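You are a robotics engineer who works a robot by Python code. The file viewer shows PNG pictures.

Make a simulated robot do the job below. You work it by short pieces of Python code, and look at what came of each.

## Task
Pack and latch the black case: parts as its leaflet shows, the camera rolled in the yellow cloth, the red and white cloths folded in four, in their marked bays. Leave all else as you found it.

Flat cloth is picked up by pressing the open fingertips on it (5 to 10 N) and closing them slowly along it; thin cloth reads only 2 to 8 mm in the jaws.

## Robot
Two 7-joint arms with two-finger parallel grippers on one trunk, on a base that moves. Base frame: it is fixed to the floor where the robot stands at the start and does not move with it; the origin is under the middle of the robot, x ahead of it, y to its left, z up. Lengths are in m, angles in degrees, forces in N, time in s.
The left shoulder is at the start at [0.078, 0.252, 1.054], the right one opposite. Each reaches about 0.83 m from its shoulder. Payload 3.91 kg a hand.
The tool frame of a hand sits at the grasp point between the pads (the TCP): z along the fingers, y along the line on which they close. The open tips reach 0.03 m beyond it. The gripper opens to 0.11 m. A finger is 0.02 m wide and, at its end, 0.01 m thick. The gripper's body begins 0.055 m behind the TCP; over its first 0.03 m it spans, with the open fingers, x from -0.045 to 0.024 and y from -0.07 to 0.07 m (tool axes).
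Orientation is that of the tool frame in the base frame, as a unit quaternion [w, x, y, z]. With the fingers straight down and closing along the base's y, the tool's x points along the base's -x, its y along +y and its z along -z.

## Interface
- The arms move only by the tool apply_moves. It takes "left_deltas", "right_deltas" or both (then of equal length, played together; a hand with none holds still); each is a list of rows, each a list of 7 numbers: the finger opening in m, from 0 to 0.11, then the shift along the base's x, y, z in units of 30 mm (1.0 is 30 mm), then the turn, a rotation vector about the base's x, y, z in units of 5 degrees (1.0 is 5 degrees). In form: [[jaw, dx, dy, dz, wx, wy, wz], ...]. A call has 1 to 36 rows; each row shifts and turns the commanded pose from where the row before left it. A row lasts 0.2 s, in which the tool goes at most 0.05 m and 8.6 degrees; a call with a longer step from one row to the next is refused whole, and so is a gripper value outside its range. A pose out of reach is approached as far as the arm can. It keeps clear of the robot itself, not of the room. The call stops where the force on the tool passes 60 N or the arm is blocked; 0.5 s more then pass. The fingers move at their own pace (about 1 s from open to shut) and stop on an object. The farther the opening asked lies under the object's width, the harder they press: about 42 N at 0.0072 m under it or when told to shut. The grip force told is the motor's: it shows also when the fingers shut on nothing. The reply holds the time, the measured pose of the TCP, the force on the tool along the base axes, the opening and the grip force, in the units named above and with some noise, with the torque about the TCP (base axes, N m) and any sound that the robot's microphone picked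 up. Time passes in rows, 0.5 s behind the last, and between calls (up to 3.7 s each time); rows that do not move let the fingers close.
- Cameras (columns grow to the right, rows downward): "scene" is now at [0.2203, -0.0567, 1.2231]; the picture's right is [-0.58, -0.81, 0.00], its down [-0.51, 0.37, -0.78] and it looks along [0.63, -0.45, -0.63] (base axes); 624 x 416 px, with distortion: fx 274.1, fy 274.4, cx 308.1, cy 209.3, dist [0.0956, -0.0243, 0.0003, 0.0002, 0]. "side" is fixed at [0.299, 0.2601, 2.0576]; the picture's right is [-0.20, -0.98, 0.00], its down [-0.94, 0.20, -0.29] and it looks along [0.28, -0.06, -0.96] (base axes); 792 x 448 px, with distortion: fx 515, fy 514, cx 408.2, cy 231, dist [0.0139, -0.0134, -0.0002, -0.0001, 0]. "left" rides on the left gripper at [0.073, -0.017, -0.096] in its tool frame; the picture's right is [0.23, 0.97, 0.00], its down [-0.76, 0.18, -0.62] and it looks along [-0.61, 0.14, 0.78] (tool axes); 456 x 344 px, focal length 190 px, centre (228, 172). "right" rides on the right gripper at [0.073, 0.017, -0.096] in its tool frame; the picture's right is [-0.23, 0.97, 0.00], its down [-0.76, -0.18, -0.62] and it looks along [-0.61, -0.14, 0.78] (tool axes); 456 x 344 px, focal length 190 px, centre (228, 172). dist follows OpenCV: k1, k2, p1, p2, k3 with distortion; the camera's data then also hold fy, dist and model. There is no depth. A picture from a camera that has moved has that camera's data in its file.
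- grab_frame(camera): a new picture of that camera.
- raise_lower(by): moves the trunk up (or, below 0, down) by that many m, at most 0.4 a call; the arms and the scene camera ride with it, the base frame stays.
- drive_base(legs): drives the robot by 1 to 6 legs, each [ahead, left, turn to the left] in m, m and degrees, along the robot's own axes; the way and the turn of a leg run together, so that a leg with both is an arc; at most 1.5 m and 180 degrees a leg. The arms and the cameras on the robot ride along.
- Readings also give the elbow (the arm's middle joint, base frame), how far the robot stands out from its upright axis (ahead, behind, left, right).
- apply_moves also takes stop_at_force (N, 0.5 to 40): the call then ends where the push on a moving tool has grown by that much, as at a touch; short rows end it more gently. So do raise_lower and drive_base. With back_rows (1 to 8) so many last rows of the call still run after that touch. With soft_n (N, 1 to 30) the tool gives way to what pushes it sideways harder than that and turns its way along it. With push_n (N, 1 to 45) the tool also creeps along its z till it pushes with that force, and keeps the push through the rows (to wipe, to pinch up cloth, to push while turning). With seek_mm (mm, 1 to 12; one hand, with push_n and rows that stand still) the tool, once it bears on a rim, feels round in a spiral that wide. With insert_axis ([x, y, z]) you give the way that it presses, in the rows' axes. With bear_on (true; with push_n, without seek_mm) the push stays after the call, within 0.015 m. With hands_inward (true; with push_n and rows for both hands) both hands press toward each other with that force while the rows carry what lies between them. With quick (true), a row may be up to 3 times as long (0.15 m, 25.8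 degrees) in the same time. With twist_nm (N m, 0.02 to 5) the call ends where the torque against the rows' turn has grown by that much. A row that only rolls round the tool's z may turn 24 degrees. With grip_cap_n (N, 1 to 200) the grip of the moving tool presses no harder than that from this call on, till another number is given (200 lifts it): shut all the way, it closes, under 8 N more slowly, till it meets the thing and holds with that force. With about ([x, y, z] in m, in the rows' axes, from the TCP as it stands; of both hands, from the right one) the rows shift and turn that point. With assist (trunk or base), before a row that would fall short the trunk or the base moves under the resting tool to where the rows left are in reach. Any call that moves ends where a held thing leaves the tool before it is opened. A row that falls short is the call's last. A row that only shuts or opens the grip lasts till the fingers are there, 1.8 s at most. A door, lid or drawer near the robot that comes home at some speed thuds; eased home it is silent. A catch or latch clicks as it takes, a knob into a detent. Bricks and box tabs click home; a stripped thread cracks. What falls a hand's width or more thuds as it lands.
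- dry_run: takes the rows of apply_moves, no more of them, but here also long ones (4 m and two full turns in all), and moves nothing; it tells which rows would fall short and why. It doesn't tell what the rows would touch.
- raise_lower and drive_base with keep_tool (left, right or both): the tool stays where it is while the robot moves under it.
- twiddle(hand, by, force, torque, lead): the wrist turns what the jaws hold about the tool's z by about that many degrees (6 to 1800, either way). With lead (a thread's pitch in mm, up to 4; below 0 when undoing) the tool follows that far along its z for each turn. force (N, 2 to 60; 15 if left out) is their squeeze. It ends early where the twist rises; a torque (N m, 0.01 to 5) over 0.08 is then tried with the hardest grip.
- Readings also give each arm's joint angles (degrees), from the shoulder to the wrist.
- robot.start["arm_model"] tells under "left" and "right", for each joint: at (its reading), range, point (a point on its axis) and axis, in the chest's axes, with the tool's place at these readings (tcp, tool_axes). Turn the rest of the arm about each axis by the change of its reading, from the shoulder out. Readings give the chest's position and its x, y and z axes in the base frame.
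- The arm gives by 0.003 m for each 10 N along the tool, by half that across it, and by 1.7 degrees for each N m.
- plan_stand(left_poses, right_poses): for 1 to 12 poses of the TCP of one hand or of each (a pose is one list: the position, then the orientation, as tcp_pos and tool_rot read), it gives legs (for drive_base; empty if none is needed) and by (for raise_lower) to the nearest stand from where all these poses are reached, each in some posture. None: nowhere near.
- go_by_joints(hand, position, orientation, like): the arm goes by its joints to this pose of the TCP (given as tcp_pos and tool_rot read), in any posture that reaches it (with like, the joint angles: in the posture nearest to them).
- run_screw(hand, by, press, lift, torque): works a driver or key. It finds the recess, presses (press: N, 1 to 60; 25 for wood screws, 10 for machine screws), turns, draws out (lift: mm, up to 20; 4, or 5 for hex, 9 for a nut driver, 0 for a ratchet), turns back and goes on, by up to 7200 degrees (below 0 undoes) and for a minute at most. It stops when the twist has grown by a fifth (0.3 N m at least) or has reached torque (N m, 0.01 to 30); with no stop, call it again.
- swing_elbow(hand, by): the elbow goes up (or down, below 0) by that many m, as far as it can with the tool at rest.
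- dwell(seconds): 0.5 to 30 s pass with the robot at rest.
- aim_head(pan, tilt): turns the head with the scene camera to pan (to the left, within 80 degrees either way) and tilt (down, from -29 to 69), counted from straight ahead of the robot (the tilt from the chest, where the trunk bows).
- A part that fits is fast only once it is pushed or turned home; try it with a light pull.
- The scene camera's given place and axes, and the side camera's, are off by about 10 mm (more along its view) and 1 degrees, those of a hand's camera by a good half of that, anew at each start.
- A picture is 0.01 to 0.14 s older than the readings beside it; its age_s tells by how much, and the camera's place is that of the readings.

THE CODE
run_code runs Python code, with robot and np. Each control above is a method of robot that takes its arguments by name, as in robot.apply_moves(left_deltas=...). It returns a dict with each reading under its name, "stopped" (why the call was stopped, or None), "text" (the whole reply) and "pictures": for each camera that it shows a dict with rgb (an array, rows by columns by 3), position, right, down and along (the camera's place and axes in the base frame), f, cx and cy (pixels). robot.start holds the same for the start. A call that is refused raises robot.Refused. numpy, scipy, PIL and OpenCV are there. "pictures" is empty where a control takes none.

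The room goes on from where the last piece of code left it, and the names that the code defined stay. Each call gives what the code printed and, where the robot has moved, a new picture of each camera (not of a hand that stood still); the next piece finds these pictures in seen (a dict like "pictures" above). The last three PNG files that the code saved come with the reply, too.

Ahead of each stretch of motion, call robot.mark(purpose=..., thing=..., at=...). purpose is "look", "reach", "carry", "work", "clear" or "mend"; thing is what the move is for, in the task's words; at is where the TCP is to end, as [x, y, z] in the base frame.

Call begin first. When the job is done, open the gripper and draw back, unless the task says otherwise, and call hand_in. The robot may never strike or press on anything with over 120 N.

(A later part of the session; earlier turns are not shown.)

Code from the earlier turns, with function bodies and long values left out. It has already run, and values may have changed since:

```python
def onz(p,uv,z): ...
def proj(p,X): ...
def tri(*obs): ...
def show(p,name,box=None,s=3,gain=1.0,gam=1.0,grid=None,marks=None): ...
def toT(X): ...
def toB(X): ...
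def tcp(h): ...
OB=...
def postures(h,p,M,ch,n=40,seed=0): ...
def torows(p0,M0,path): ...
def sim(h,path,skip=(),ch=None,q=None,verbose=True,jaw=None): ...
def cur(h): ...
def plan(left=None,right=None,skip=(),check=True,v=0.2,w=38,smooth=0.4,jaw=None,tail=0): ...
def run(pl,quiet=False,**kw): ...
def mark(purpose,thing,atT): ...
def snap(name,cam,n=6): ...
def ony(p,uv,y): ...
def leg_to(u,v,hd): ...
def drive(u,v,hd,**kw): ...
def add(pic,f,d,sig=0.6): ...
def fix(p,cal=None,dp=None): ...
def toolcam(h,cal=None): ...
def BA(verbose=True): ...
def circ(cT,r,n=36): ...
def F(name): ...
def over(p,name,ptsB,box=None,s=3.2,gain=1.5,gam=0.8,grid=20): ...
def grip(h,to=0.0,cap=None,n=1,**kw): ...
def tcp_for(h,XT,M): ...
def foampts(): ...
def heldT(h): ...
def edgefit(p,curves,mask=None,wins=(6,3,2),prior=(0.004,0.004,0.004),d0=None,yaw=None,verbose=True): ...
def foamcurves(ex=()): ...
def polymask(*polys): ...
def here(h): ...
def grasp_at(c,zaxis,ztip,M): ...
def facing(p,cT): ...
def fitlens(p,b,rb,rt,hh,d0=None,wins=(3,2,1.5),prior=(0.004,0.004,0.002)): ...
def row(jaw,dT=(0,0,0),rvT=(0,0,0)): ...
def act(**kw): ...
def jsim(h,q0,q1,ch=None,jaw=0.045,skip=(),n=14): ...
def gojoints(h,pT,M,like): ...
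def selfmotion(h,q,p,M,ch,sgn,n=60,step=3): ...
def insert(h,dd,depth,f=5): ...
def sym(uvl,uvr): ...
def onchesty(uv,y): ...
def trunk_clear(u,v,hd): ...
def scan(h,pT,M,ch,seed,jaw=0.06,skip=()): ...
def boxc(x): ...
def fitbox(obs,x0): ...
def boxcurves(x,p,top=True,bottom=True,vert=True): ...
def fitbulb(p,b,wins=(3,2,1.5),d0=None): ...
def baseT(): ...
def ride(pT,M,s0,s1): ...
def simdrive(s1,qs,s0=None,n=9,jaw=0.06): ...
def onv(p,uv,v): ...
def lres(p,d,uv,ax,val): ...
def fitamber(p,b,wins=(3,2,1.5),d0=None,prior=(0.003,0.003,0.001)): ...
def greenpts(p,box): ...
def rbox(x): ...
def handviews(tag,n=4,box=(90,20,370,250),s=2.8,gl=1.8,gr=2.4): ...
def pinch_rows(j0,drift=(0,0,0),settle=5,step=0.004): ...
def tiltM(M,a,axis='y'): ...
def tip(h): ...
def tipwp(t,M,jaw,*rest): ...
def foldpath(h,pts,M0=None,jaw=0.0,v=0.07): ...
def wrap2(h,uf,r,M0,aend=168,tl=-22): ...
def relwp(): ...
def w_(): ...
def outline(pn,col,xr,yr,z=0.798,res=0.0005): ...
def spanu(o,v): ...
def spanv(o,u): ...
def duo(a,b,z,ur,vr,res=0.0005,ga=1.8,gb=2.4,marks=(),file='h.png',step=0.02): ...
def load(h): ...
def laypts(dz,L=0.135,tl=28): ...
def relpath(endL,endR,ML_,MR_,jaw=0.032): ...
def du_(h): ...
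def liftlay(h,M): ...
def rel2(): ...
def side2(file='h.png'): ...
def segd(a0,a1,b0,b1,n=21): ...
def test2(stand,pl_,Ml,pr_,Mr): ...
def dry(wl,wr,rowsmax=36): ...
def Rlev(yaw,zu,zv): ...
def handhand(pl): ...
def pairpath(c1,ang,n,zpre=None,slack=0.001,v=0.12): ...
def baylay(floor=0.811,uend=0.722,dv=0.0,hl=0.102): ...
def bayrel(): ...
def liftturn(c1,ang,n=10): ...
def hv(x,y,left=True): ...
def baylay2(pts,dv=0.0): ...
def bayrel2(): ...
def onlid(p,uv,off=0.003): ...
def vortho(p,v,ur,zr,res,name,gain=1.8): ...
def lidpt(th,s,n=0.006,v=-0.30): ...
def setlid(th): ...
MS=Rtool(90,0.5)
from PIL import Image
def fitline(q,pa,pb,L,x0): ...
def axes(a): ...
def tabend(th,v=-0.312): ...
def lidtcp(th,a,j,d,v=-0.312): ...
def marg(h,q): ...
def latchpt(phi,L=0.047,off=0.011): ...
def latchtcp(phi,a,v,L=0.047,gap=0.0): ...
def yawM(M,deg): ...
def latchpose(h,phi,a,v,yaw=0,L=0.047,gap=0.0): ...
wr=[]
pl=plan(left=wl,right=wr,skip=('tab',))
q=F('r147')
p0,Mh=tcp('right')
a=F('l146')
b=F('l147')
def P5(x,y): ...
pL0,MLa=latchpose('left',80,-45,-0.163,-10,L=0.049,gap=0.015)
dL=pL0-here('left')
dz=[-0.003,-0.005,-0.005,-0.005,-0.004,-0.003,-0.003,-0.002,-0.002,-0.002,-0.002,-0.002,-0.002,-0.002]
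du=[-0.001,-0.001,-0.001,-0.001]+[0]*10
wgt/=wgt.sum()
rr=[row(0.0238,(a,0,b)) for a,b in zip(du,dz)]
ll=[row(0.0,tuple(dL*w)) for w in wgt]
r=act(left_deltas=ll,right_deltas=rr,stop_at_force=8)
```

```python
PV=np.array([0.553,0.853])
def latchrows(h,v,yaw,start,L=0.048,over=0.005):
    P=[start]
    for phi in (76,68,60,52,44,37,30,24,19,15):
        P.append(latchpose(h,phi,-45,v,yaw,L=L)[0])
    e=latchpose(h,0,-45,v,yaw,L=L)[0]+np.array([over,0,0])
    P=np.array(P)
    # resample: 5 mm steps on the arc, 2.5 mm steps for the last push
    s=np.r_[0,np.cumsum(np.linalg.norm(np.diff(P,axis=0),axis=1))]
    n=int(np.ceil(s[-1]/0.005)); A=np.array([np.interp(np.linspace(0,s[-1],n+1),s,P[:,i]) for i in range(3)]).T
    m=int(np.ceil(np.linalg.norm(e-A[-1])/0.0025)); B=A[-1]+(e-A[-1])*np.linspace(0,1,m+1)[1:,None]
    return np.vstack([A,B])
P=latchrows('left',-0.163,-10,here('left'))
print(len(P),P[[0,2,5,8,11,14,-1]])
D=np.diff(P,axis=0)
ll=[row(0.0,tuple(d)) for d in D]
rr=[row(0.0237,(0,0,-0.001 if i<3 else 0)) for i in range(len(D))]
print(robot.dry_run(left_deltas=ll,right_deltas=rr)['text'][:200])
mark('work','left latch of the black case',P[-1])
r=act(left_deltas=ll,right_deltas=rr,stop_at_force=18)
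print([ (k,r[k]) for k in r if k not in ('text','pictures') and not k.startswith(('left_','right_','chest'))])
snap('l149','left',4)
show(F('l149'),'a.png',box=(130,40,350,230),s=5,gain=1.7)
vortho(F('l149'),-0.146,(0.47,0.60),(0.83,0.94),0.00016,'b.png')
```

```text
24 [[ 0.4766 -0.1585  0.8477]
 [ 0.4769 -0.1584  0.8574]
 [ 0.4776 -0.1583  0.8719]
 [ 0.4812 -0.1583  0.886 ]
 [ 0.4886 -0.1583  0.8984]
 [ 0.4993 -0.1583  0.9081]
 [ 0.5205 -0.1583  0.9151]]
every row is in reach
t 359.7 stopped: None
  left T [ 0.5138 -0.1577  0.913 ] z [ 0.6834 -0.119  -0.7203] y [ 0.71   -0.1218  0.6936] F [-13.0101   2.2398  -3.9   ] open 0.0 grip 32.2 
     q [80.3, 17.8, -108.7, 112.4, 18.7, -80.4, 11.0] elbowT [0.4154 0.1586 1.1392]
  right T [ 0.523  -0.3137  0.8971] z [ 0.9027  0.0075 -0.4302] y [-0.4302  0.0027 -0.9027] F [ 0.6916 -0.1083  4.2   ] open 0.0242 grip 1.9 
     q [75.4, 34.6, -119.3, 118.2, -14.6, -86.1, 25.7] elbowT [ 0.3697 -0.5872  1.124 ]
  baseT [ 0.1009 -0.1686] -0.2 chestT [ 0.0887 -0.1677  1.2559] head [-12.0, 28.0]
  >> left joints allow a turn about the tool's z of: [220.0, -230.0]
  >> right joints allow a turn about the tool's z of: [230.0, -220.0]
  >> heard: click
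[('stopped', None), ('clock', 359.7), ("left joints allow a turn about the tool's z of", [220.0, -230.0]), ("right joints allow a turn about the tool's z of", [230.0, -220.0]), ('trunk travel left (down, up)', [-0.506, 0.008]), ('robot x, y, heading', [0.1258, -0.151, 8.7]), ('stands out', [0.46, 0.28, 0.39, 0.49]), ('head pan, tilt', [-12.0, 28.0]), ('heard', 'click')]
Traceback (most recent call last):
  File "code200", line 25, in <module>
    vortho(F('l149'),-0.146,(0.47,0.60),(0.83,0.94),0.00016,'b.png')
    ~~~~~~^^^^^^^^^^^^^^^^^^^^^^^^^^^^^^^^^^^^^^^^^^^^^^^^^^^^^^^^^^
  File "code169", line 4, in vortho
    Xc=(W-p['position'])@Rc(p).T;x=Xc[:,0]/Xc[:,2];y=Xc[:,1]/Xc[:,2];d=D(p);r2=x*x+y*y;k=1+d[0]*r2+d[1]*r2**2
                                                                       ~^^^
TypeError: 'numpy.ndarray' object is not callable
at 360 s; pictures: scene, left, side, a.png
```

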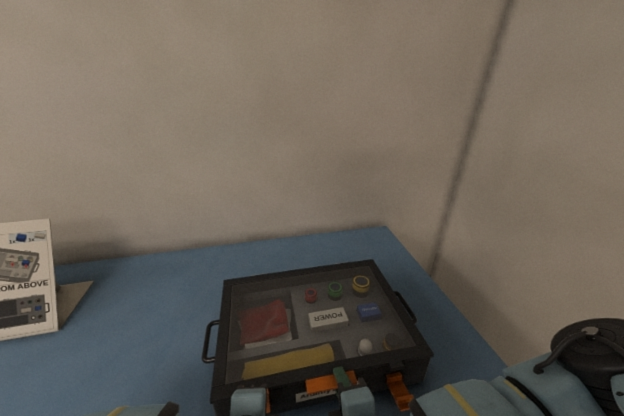

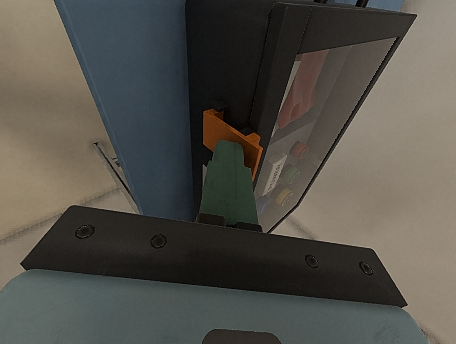

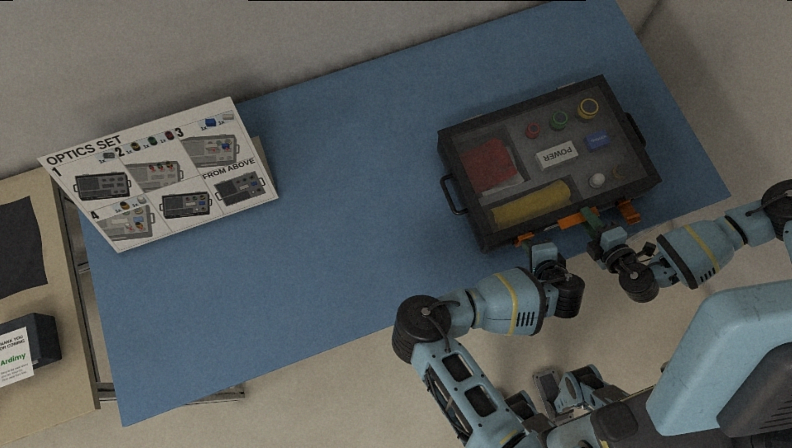

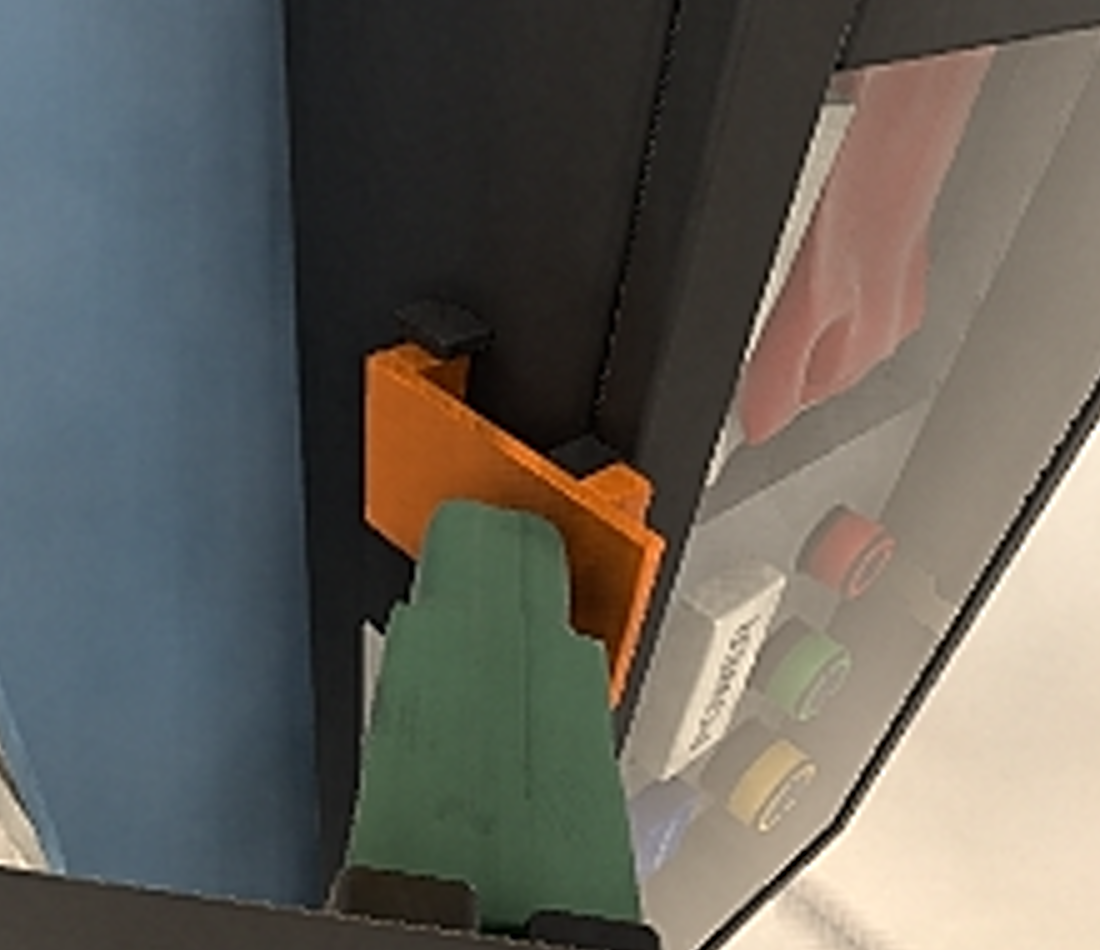

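```python
def D(p):
    d=p.get('dist',None)
    return np.zeros(5) if d is None else np.array(d,float)
print(F('s146').keys(), F('l149').keys())
print(np.array(proj(F('s146'),toB(np.array([0.7265,-0.3127,1.2043])))))
vortho(F('l149'),-0.146,(0.49,0.60),(0.83,0.94),0.00013,'b.png')
snap('d149','side',8)
A_=np.array(F('d146')['rgb'],float); B_=np.array(F('d149')['rgb'],float)
o=np.zeros_like(A_); o[...,0]=A_.mean(2)*2; o[...,1]=B_.mean(2)*2; o[...,2]=B_.mean(2)*2
Image.fromarray(np.clip(o[60:290,420:690],0,255).astype('uint8')).resize((1080,920),Image.BICUBIC).save('c.png')
```

```text
dict_keys(['position', 'right', 'down', 'along', 'f', 'cx', 'cy', 'fy', 'dist', 'model', 'age_s', 'rgb', 'r', 'cam', 'st']) dict_keys(['position', 'right', 'down', 'along', 'f', 'cx', 'cy', 'age_s', 'rgb', 'r', 'cam', 'st'])
[[317.7156 200.3236]]
at 360 s; pictures: b.png, c.png
```

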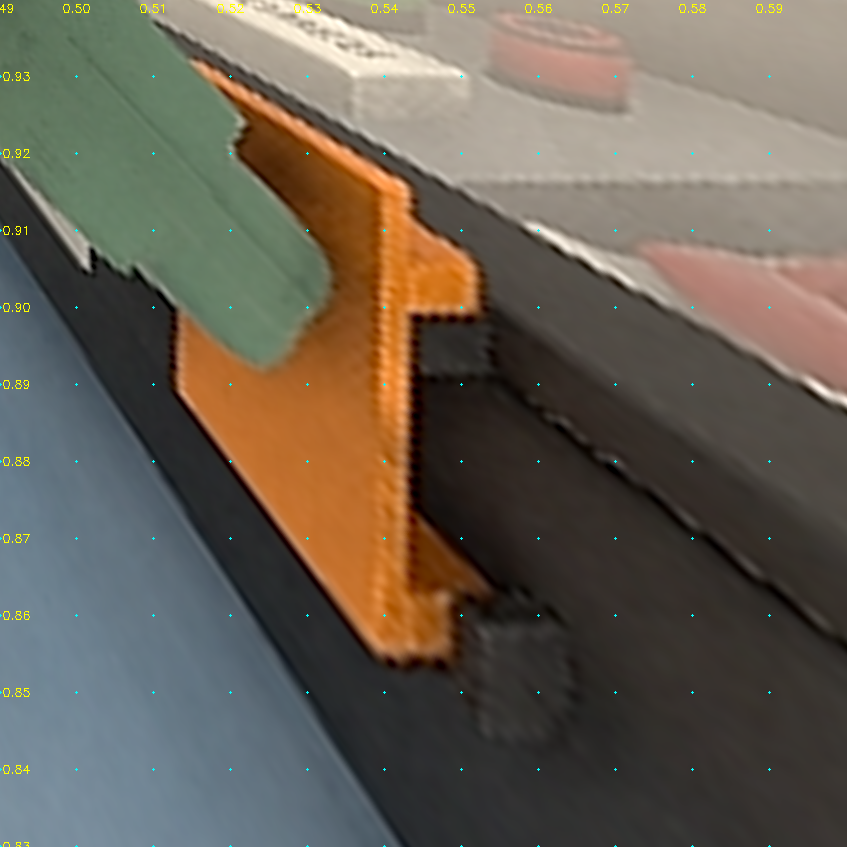

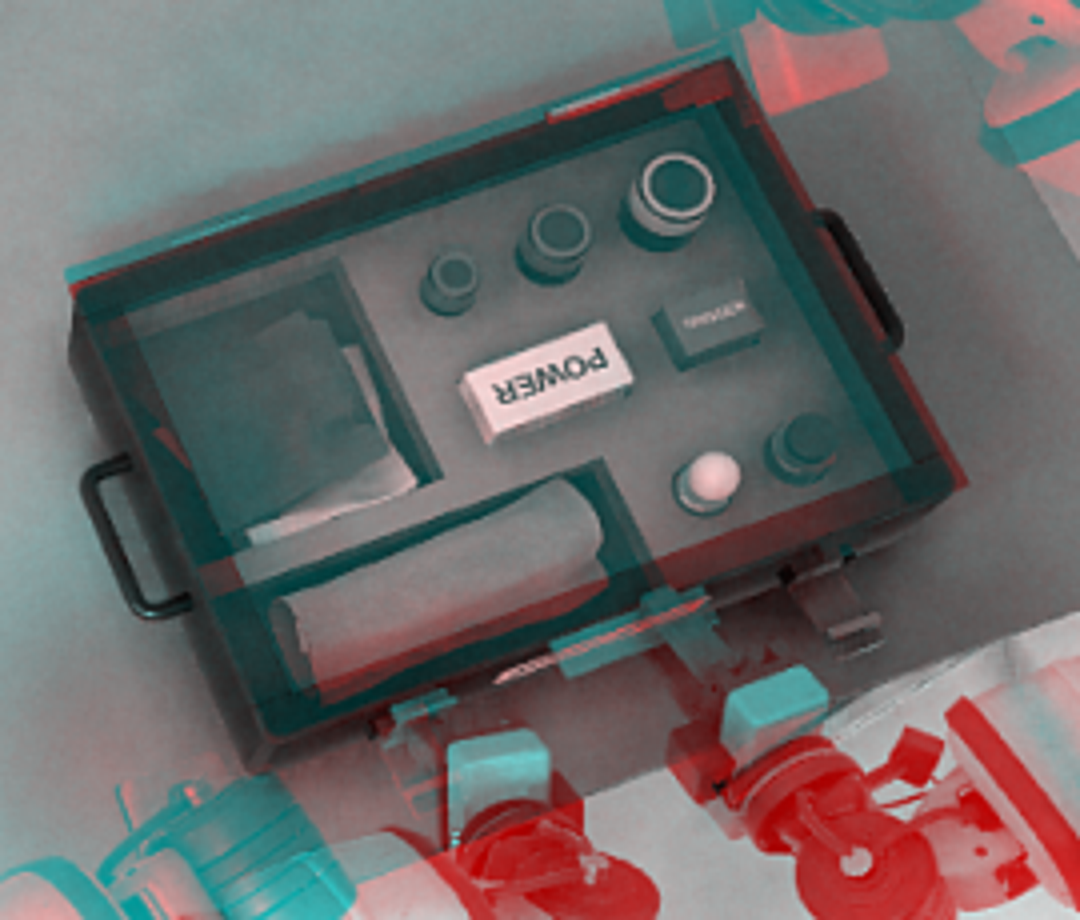

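```python
setlid(-90)
OB['latchL']=('b',[0.546,-0.162,0.885],[0.007,0.018,0.032],None)
OB['latchR']=('b',[0.524,-0.437,0.855],[0.031,0.018,0.011],None)
PV=np.array([0.553,0.8515])
pR0,MRa=latchpose('right',80,-45,-0.435,0,L=0.049,gap=0.015)
preR=pR0+np.array([-0.03,0,0.004]); print(pR0,preR)
hr=here('right'); hl=here('left')
wr=[(hr+np.array([-0.022,0,0.005]),tiltM(MS,-64),0.0242,0.08),(hr+np.array([-0.058,-0.012,0.004]),tiltM(MS,-61),0.0242,0.12),(np.array([0.445,-0.385,0.875]),tiltM(MS,-51),0.0),(preR,MRa,0.0)]
wl=[(hl+np.array([-0.03,0.004,0.012]),MLa,0.0,0.1),(np.array([0.425,-0.08,0.96]),MLa,0.06)]
pl=plan(left=wl,right=wr,skip=('tab',))
print(handhand(pl)); print(np.round(pl[0]['right_deltas'],3)); print(np.round(pl[0]['left_deltas'],3))
```

```text
[ 0.4734 -0.4353  0.8485] [ 0.4434 -0.4353  0.8525]
left rows 9 ikerr 0.0000 margin 5 q [  79.   31. -110.  139.   12.  -95.   13.] elbow [0.39 0.23 1.14] 
   clear [(0.002, 'latchL', 'finger', 0), (0.022, 'lid', 'finger', 0), (0.024, 'wF', 'finger', 0), (0.068, 'foam', 'finger', 0), (0.091, 'wL', 'finger', 2)]
right rows 9 ikerr 0.0000 margin 14 q [  70.   60. -117.  128.   -9.  -67.   17.] elbow [ 0.27 -0.7   1.15] 
   clear [(0.005, 'lid', 'finger', 0), (0.014, 'wF', 'finger', 0), (0.021, 'latchR', 'finger', 6), (0.036, 'table', 'finger', 8), (0.045, 'foam', 'finger', 0)]
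dry: every row is in reach
0.0672
[[ 0.024 -0.096 -0.015  0.022 -0.005  0.013  0.003]
 [ 0.024 -0.303 -0.054  0.065 -0.016  0.049  0.01 ]
 [ 0.024 -0.545 -0.182  0.056 -0.036  0.179  0.01 ]
 [ 0.023 -0.565 -0.359 -0.041 -0.058  0.359  0.002]
 [ 0.016 -0.404 -0.717 -0.245 -0.109  0.699 -0.   ]
 [ 0.006 -0.18  -1.028 -0.429 -0.15   0.956 -0.   ]
 [ 0.    -0.005 -1.123 -0.492 -0.144  0.921 -0.   ]
 [ 0.     0.075 -0.709 -0.318 -0.081  0.516 -0.   ]
 [ 0.     0.028 -0.227 -0.102 -0.025  0.162 -0.   ]]
[[ 0.    -0.117 -0.003  0.046  0.001 -0.025 -0.005]
 [ 0.    -0.366 -0.005  0.145  0.004 -0.078 -0.014]
 [ 0.006 -0.619  0.207  0.271  0.004 -0.082 -0.015]
 [ 0.021 -0.703  0.51   0.339  0.002 -0.031 -0.006]
 [ 0.042 -0.805  0.736  0.405  0.    -0.    -0.   ]
 [ 0.056 -0.542  0.497  0.273 -0.     0.     0.   ]
 [ 0.06  -0.174  0.159  0.088 -0.    -0.    -0.   ]
 [ 0.06   0.     0.     0.     0.     0.     0.   ]
 [ 0.06   0.     0.     0.     0.     0.     0.   ]]
at 360 s; pictures: scene, side
```

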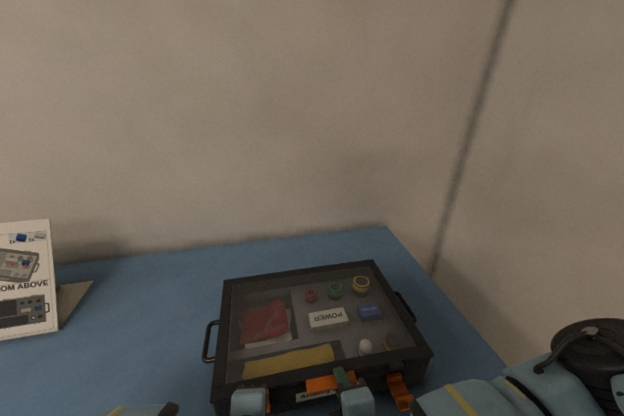

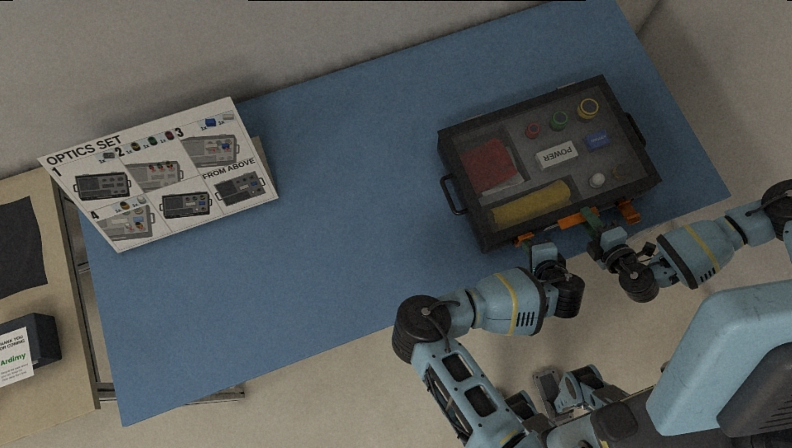

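```python
wl=[(hl+np.array([-0.035,0.004,0.006]),MLa,0.0,0.1),(np.array([0.415,-0.125,0.92]),MLa,0.06)]
pl=plan(left=wl,right=wr,skip=('tab',)); print(handhand(pl))
mark('reach','right latch of the black case',preR)
r=run(pl)
snap('r150','right',4); snap('l150','left',4)
show(F('r150'),'a.png',box=(110,40,330,230),s=5,gain=1.7)
vortho(F('r150'),-0.452,(0.44,0.59),(0.80,0.93),0.00018,'b.png')
show(F('l150'),'c.png',box=(180,60,400,250),s=5,gain=1.7)
```

```text
left rows 9 ikerr 0.0000 margin 13 q [  73.   22. -111.  131.    8.  -96.   15.] elbow [0.39 0.18 1.1 ] 
   clear [(0.002, 'latchL', 'finger', 0), (0.022, 'lid', 'finger', 0), (0.025, 'wF', 'finger', 0), (0.068, 'foam', 'finger', 0), (0.09, 'table', 'finger', 3)]
right rows 9 ikerr 0.0000 margin 14 q [  70.   60. -117.  128.   -9.  -67.   17.] elbow [ 0.27 -0.7   1.15] 
   clear [(0.005, 'lid', 'finger', 0), (0.014, 'wF', 'finger', 0), (0.021, 'latchR', 'finger', 6), (0.036, 'table', 'finger', 8), (0.045, 'foam', 'finger', 0)]
dry: every row is in reach
0.0671
t 362.0 stopped: None
  left T [ 0.4225 -0.1253  0.9223] z [ 0.7056 -0.1245 -0.6975] y [ 0.6873 -0.1188  0.7165] F [-0.5249 -0.1202 -0.3   ] open 0.0598 grip 0.0 
     q [77.2, 20.8, -114.5, 130.2, 9.5, -95.5, 18.7] elbowT [0.4033 0.1767 1.1218]
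  right T [ 0.443  -0.4363  0.8488] z [ 0.7015  0.0128 -0.7126] y [-0.7126  0.     -0.7015] F [ 0.4785 -0.1762 -0.1   ] open 0.0 grip 0.1 
     q [73.8, 59.2, -122.9, 128.1, -9.6, -66.8, 20.0] elbowT [ 0.2771 -0.6932  1.1561]
  baseT [ 0.101  -0.1687] -0.2 chestT [ 0.0909 -0.1682  1.2559] head [-12.0, 28.0]
  >> left joints allow a turn about the tool's z of: [240.0, -220.0]
  >> right joints allow a turn about the tool's z of: [270.0, -210.0]
at 362 s; pictures: scene, right, left, side, a.png, b.png, c.png
```

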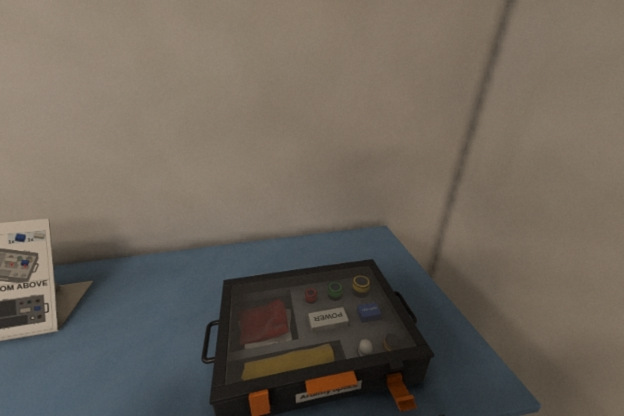

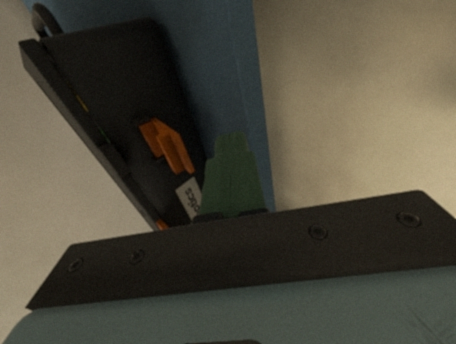

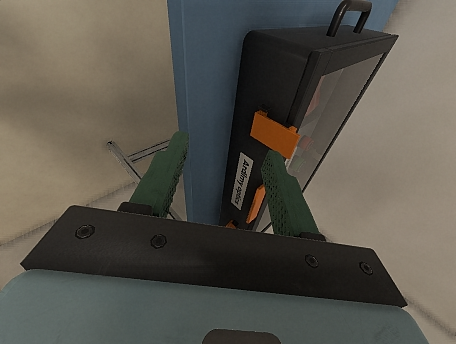

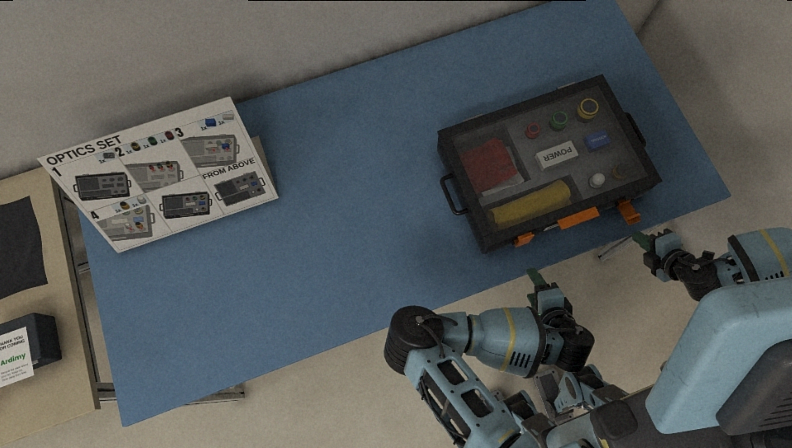

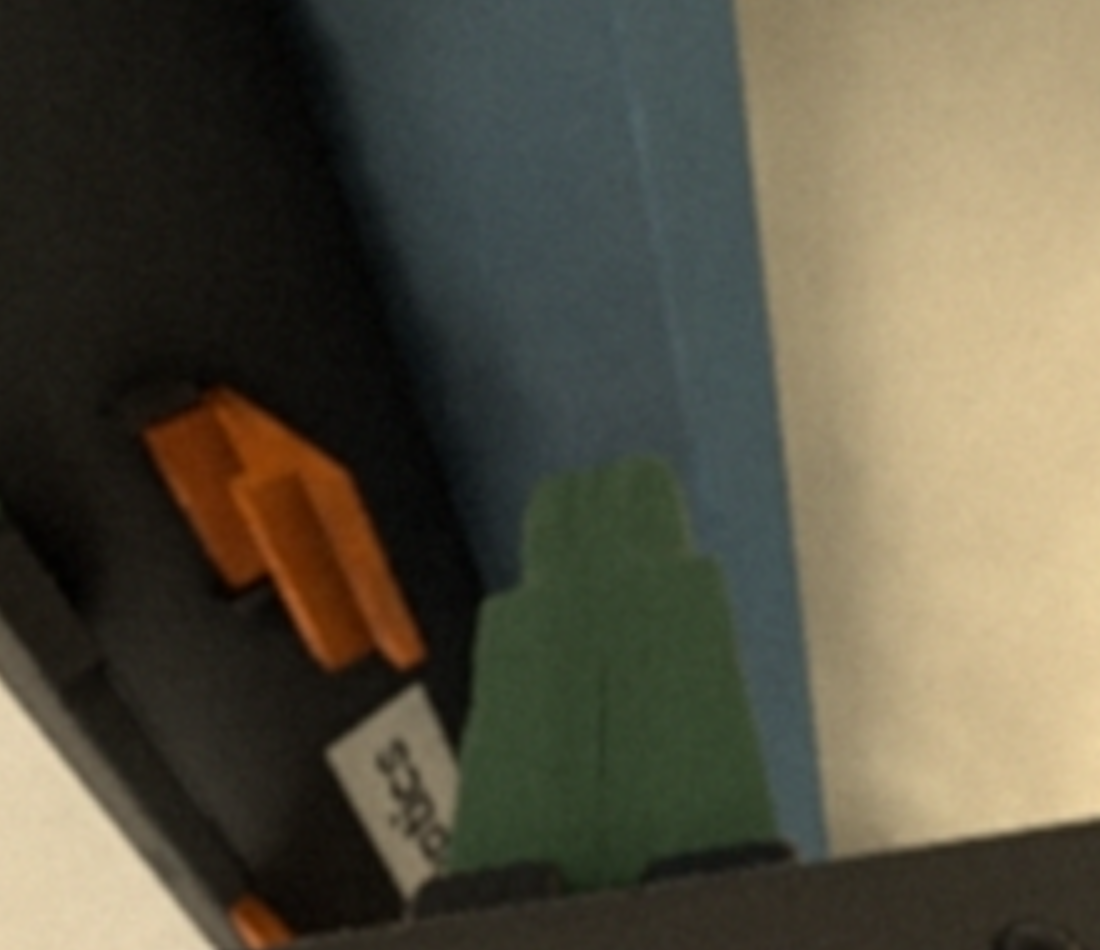

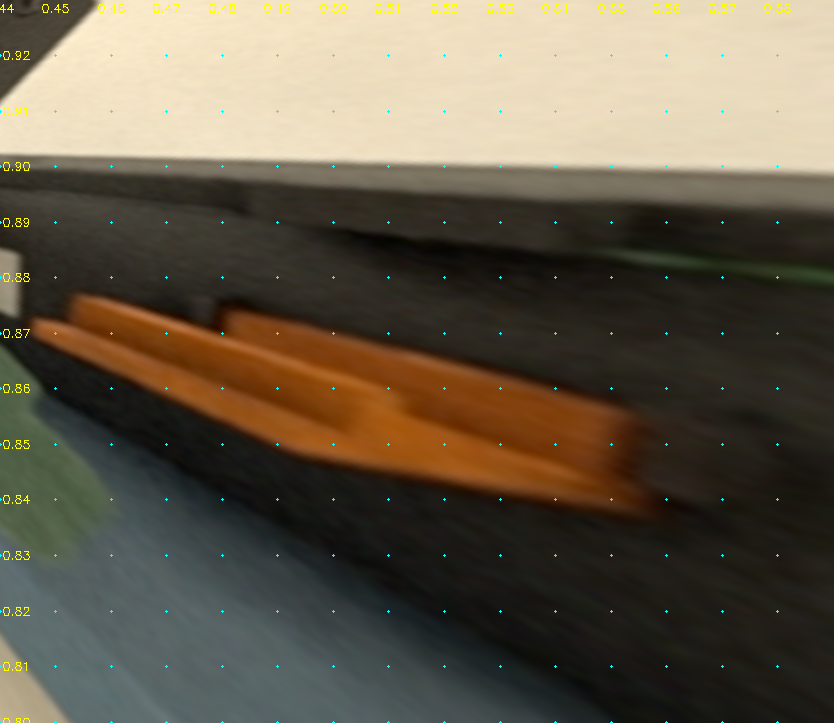

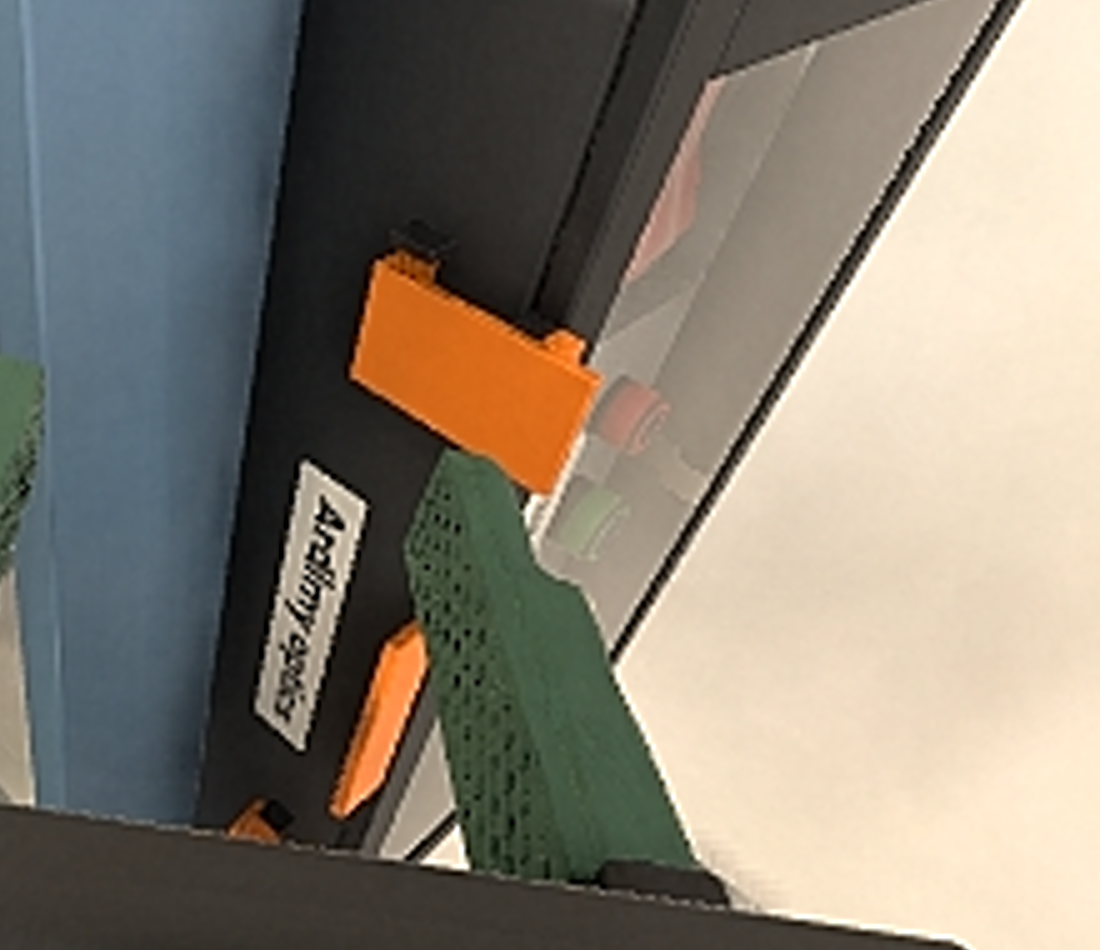

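```python
def P5(x,y,x0=130,y0=40): return np.array([x0+x/5-0.4,y0+y/5-0.4])
print('left gauge',fitline(F('l147'),P5(676,664),P5(722,510),0.034,[0.49,-0.18,0.85]))
print('right',fitline(F('r150'),P5(345,468,110),P5(427,658,110),0.034,[0.49,-0.45,0.85]))
q=F('r150')
for vv in (-0.452,-0.455,-0.458):
    print(vv,[np.round(toT(np.array(onv(q,px,vv))) if abs(np.array(onv(q,px,vv))[1]-vv)>1e-3 else np.array(onv(q,px,vv)),4) for px in (P5(345,468,110),P5(222,386,110),P5(143,433,110))])
q=F('l147')
print([np.round(toT(np.array(onv(q,px,-0.146))) if abs(np.array(onv(q,px,-0.146))[1]+0.146)>1e-3 else np.array(onv(q,px,-0.146)),4) for px in (P5(722,510),P5(878,368),P5(946,416))])
print(here('right'),toT(tcp('right')[0]))
```

```text
left gauge (array([ 0.4983, -0.185 ,  0.8509]), array([-0.5775, -0.1949,  0.4964,  0.1676]))
right (array([ 0.4851, -0.4562,  0.8524]), array([-0.3571,  0.1629,  0.4149, -0.1892]))
-0.452 [array([ 0.4943, -0.452 ,  0.8482]), array([ 0.5544, -0.452 ,  0.8381]), array([ 0.5519, -0.452 ,  0.8563])]
-0.455 [array([ 0.4876, -0.455 ,  0.8511]), array([ 0.5446, -0.455 ,  0.8416]), array([ 0.5422, -0.455 ,  0.8588])]
-0.458 [array([ 0.481, -0.458,  0.854]), array([ 0.5347, -0.458 ,  0.845 ]), array([ 0.5325, -0.458 ,  0.8613])]
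[array([ 0.4914, -0.146 ,  0.854 ]), array([ 0.5523, -0.146 ,  0.8442]), array([ 0.5475, -0.146 ,  0.8607])]
[ 0.443  -0.4363  0.8488] [ 0.443  -0.4363  0.8488]
at 362 s; pictures: none, as the robot has not moved
```

```python
PV=np.array([0.552,0.849])
pR0,MRa=latchpose('right',80,-45,-0.437,0,L=0.049,gap=0.015)
h0=here('right')
PP=latchrows('right',-0.437,0,pR0+np.array([0,0,0.003]),over=0.006)
via=pR0+np.array([-0.004,0,-0.0005])
app=h0+(via-h0)*np.array([0,0.1,0.28,0.46,0.64,0.82,1.0])[:,None]
PP=np.vstack([app,PP]); print(len(PP)); print(PP[[0,3,6,7,8,10,14,18,22,-1]])
rr=[row(0.0,tuple(d)) for d in np.diff(PP,axis=0)]
print(robot.dry_run(right_deltas=rr)['text'][:200])
mark('work','right latch of the black case',PP[-1])
r=act(right_deltas=rr,stop_at_force=14)
print(r.get('heard'))
snap('r151','right',4)
show(F('r151'),'a.png',box=(110,40,330,230),s=5,gain=1.7)
vortho(F('r151'),-0.453,(0.49,0.60),(0.83,0.94),0.00013,'b.png',gain=2.4)
```

```text
30
[[ 0.443  -0.4363  0.8488]
 [ 0.4547 -0.4367  0.8473]
 [ 0.4684 -0.4373  0.8455]
 [ 0.4724 -0.4373  0.849 ]
 [ 0.4735 -0.4373  0.8538]
 [ 0.4757 -0.4373  0.8632]
 [ 0.4798 -0.4373  0.882 ]
 [ 0.4905 -0.4373  0.898 ]
 [ 0.5043 -0.4373  0.9072]
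 [ 0.5201 -0.4373  0.9111]]
every row is in reach
t 368.4 stopped: stopped in row 29 (right hand): the force on the tool changed by as much as was asked; the commanded pose now lies on the row's line, as far along as the tool got
  right T [ 0.5088 -0.437   0.9092] z [ 0.693   0.012  -0.7208] y [-0.7209 -0.0032 -0.6931] F [-4.9433 -0.5417  0.2   ] open 0.0 grip 0.0 
     q [85.4, 60.1, -118.2, 127.2, 8.3, -61.9, 9.7] elbowT [ 0.291  -0.6955  1.195 ]
  baseT [ 0.1011 -0.1687] -0.2 chestT [ 0.09   -0.1684  1.2563] head [-12.0, 28.0]
  >> right joints allow a turn about the tool's z of: [270.0, -200.0]
  >> heard: click
  >> stopped in row 29 (right hand): the force on the tool changed by as much as was asked; the commanded pose now lies on the row's line, as far along as the tool got
click
at 368 s; pictures: scene, right, side, a.png, b.png
```

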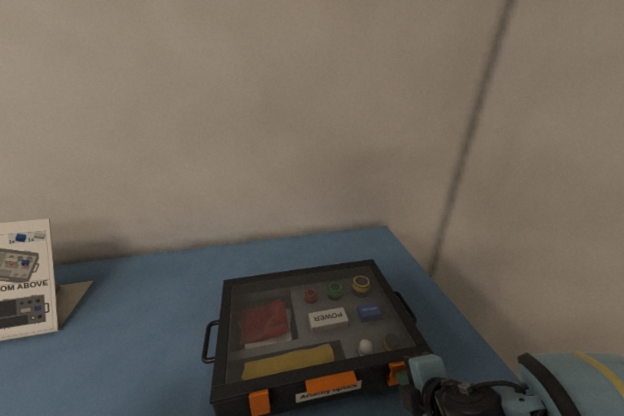

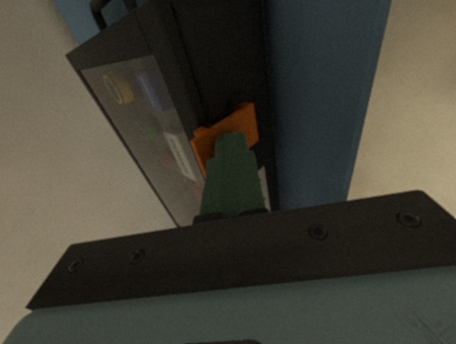

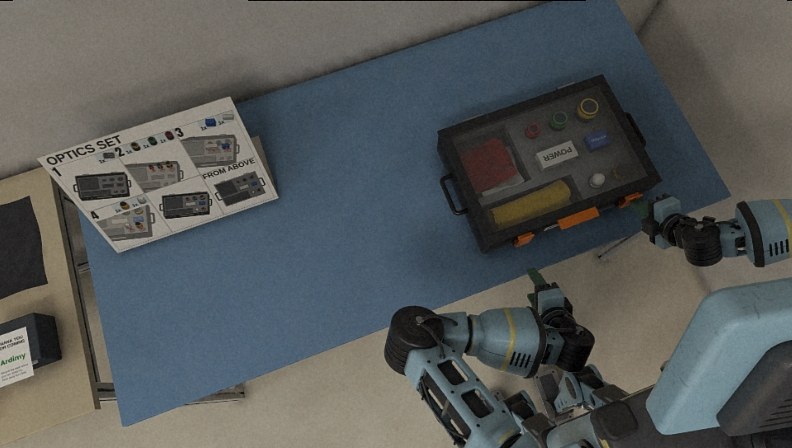

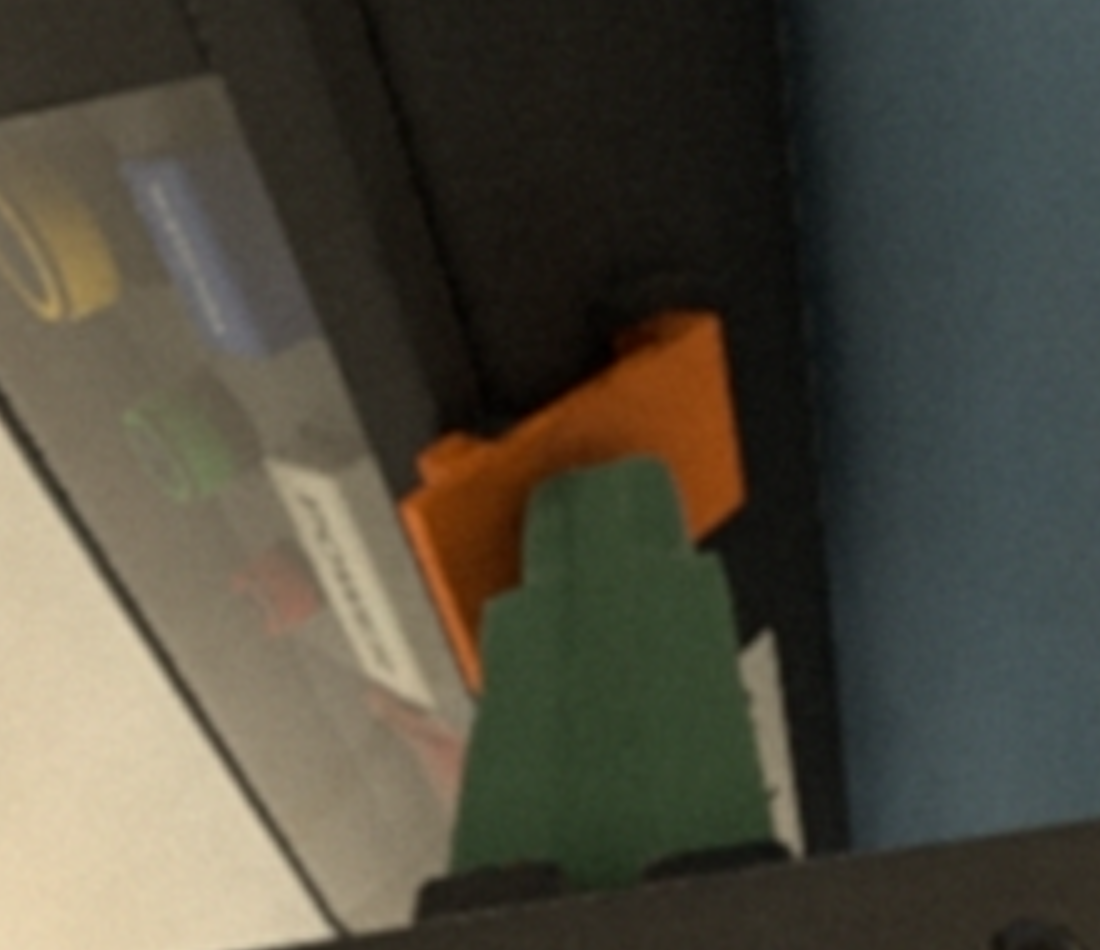

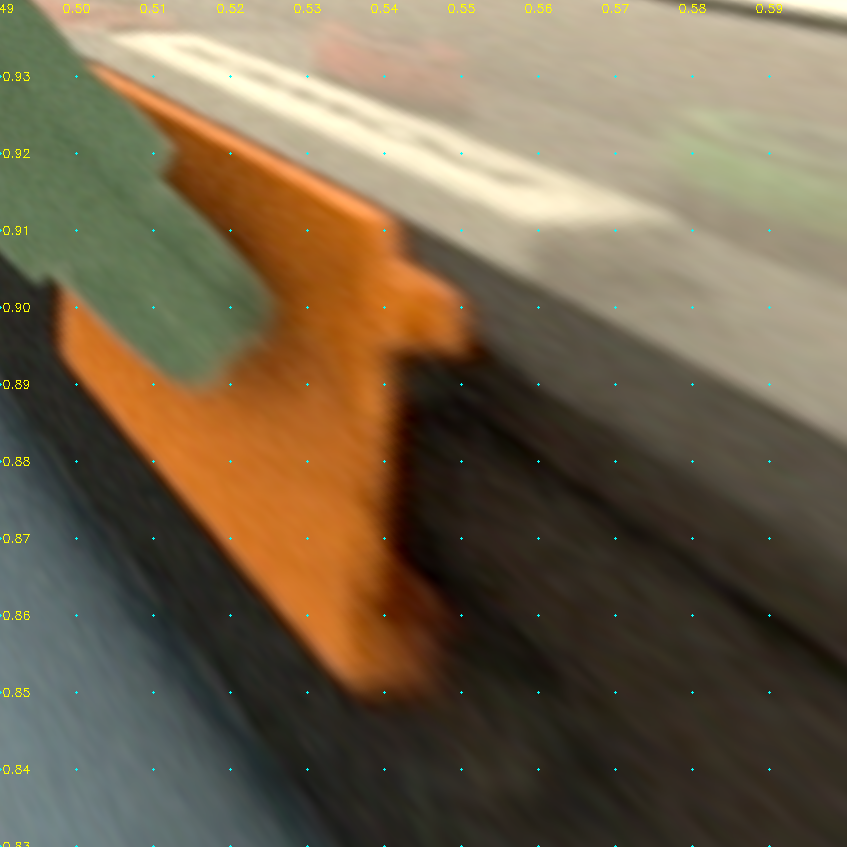

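```python
OB['latchR']=('b',[0.544,-0.437,0.882],[0.007,0.018,0.032],None)
hr=here('right')
end=np.array([0.425,-0.47,0.895])
pl=plan(right=[(hr+np.array([-0.035,-0.004,0.0]),MRa,0.0,0.1),(end,MRa,0.06)])
ok=robot.dry_run(**pl[0])['text']; print(ok)
if 'every row is in reach' in ok:
    mark('clear','right latch of the black case',end)
    r=run(pl)
snap('r152','right',5); snap('l152','left',4); snap('s152','scene',8); snap('d152','side',10)
show(F('s152'),'a.png',box=(190,240,450,416),s=5,gain=1.9)
show(F('d152'),'b.png',box=(425,60,675,275),s=5,gain=1.7)
show(F('r152'),'c.png',box=(40,0,300,230),s=4,gain=1.9)
```

```text
right rows 6 ikerr 0.0000 margin 7 q [  72.   72. -117.  137.   -8.  -64.   12.] elbow [ 0.22 -0.73  1.18] 
   clear [(0.005, 'latchR', 'finger', 0), (0.027, 'lid', 'finger', 0), (0.027, 'wF', 'finger', 0), (0.068, 'foam', 'finger', 0), (0.073, 'table', 'finger', 3)]
dry: every row is in reach
every row is in reach
t 370.0 stopped: None
  right T [ 0.4266 -0.4697  0.8951] z [ 0.7131  0.0058 -0.7011] y [-0.7011  0.0028 -0.7131] F [ 0.2964 -0.0464 -0.2   ] open 0.06 grip 0.0 
     q [76.2, 71.1, -121.5, 136.7, -9.4, -64.4, 14.1] elbowT [ 0.2263 -0.7267  1.187 ]
  baseT [ 0.101  -0.1687] -0.2 chestT [ 0.0906 -0.1681  1.2563] head [-12.0, 28.0]
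  >> right joints allow a turn about the tool's z of: [170.0, -200.0]
at 370 s; pictures: scene, right, side, a.png, b.png, c.png
```

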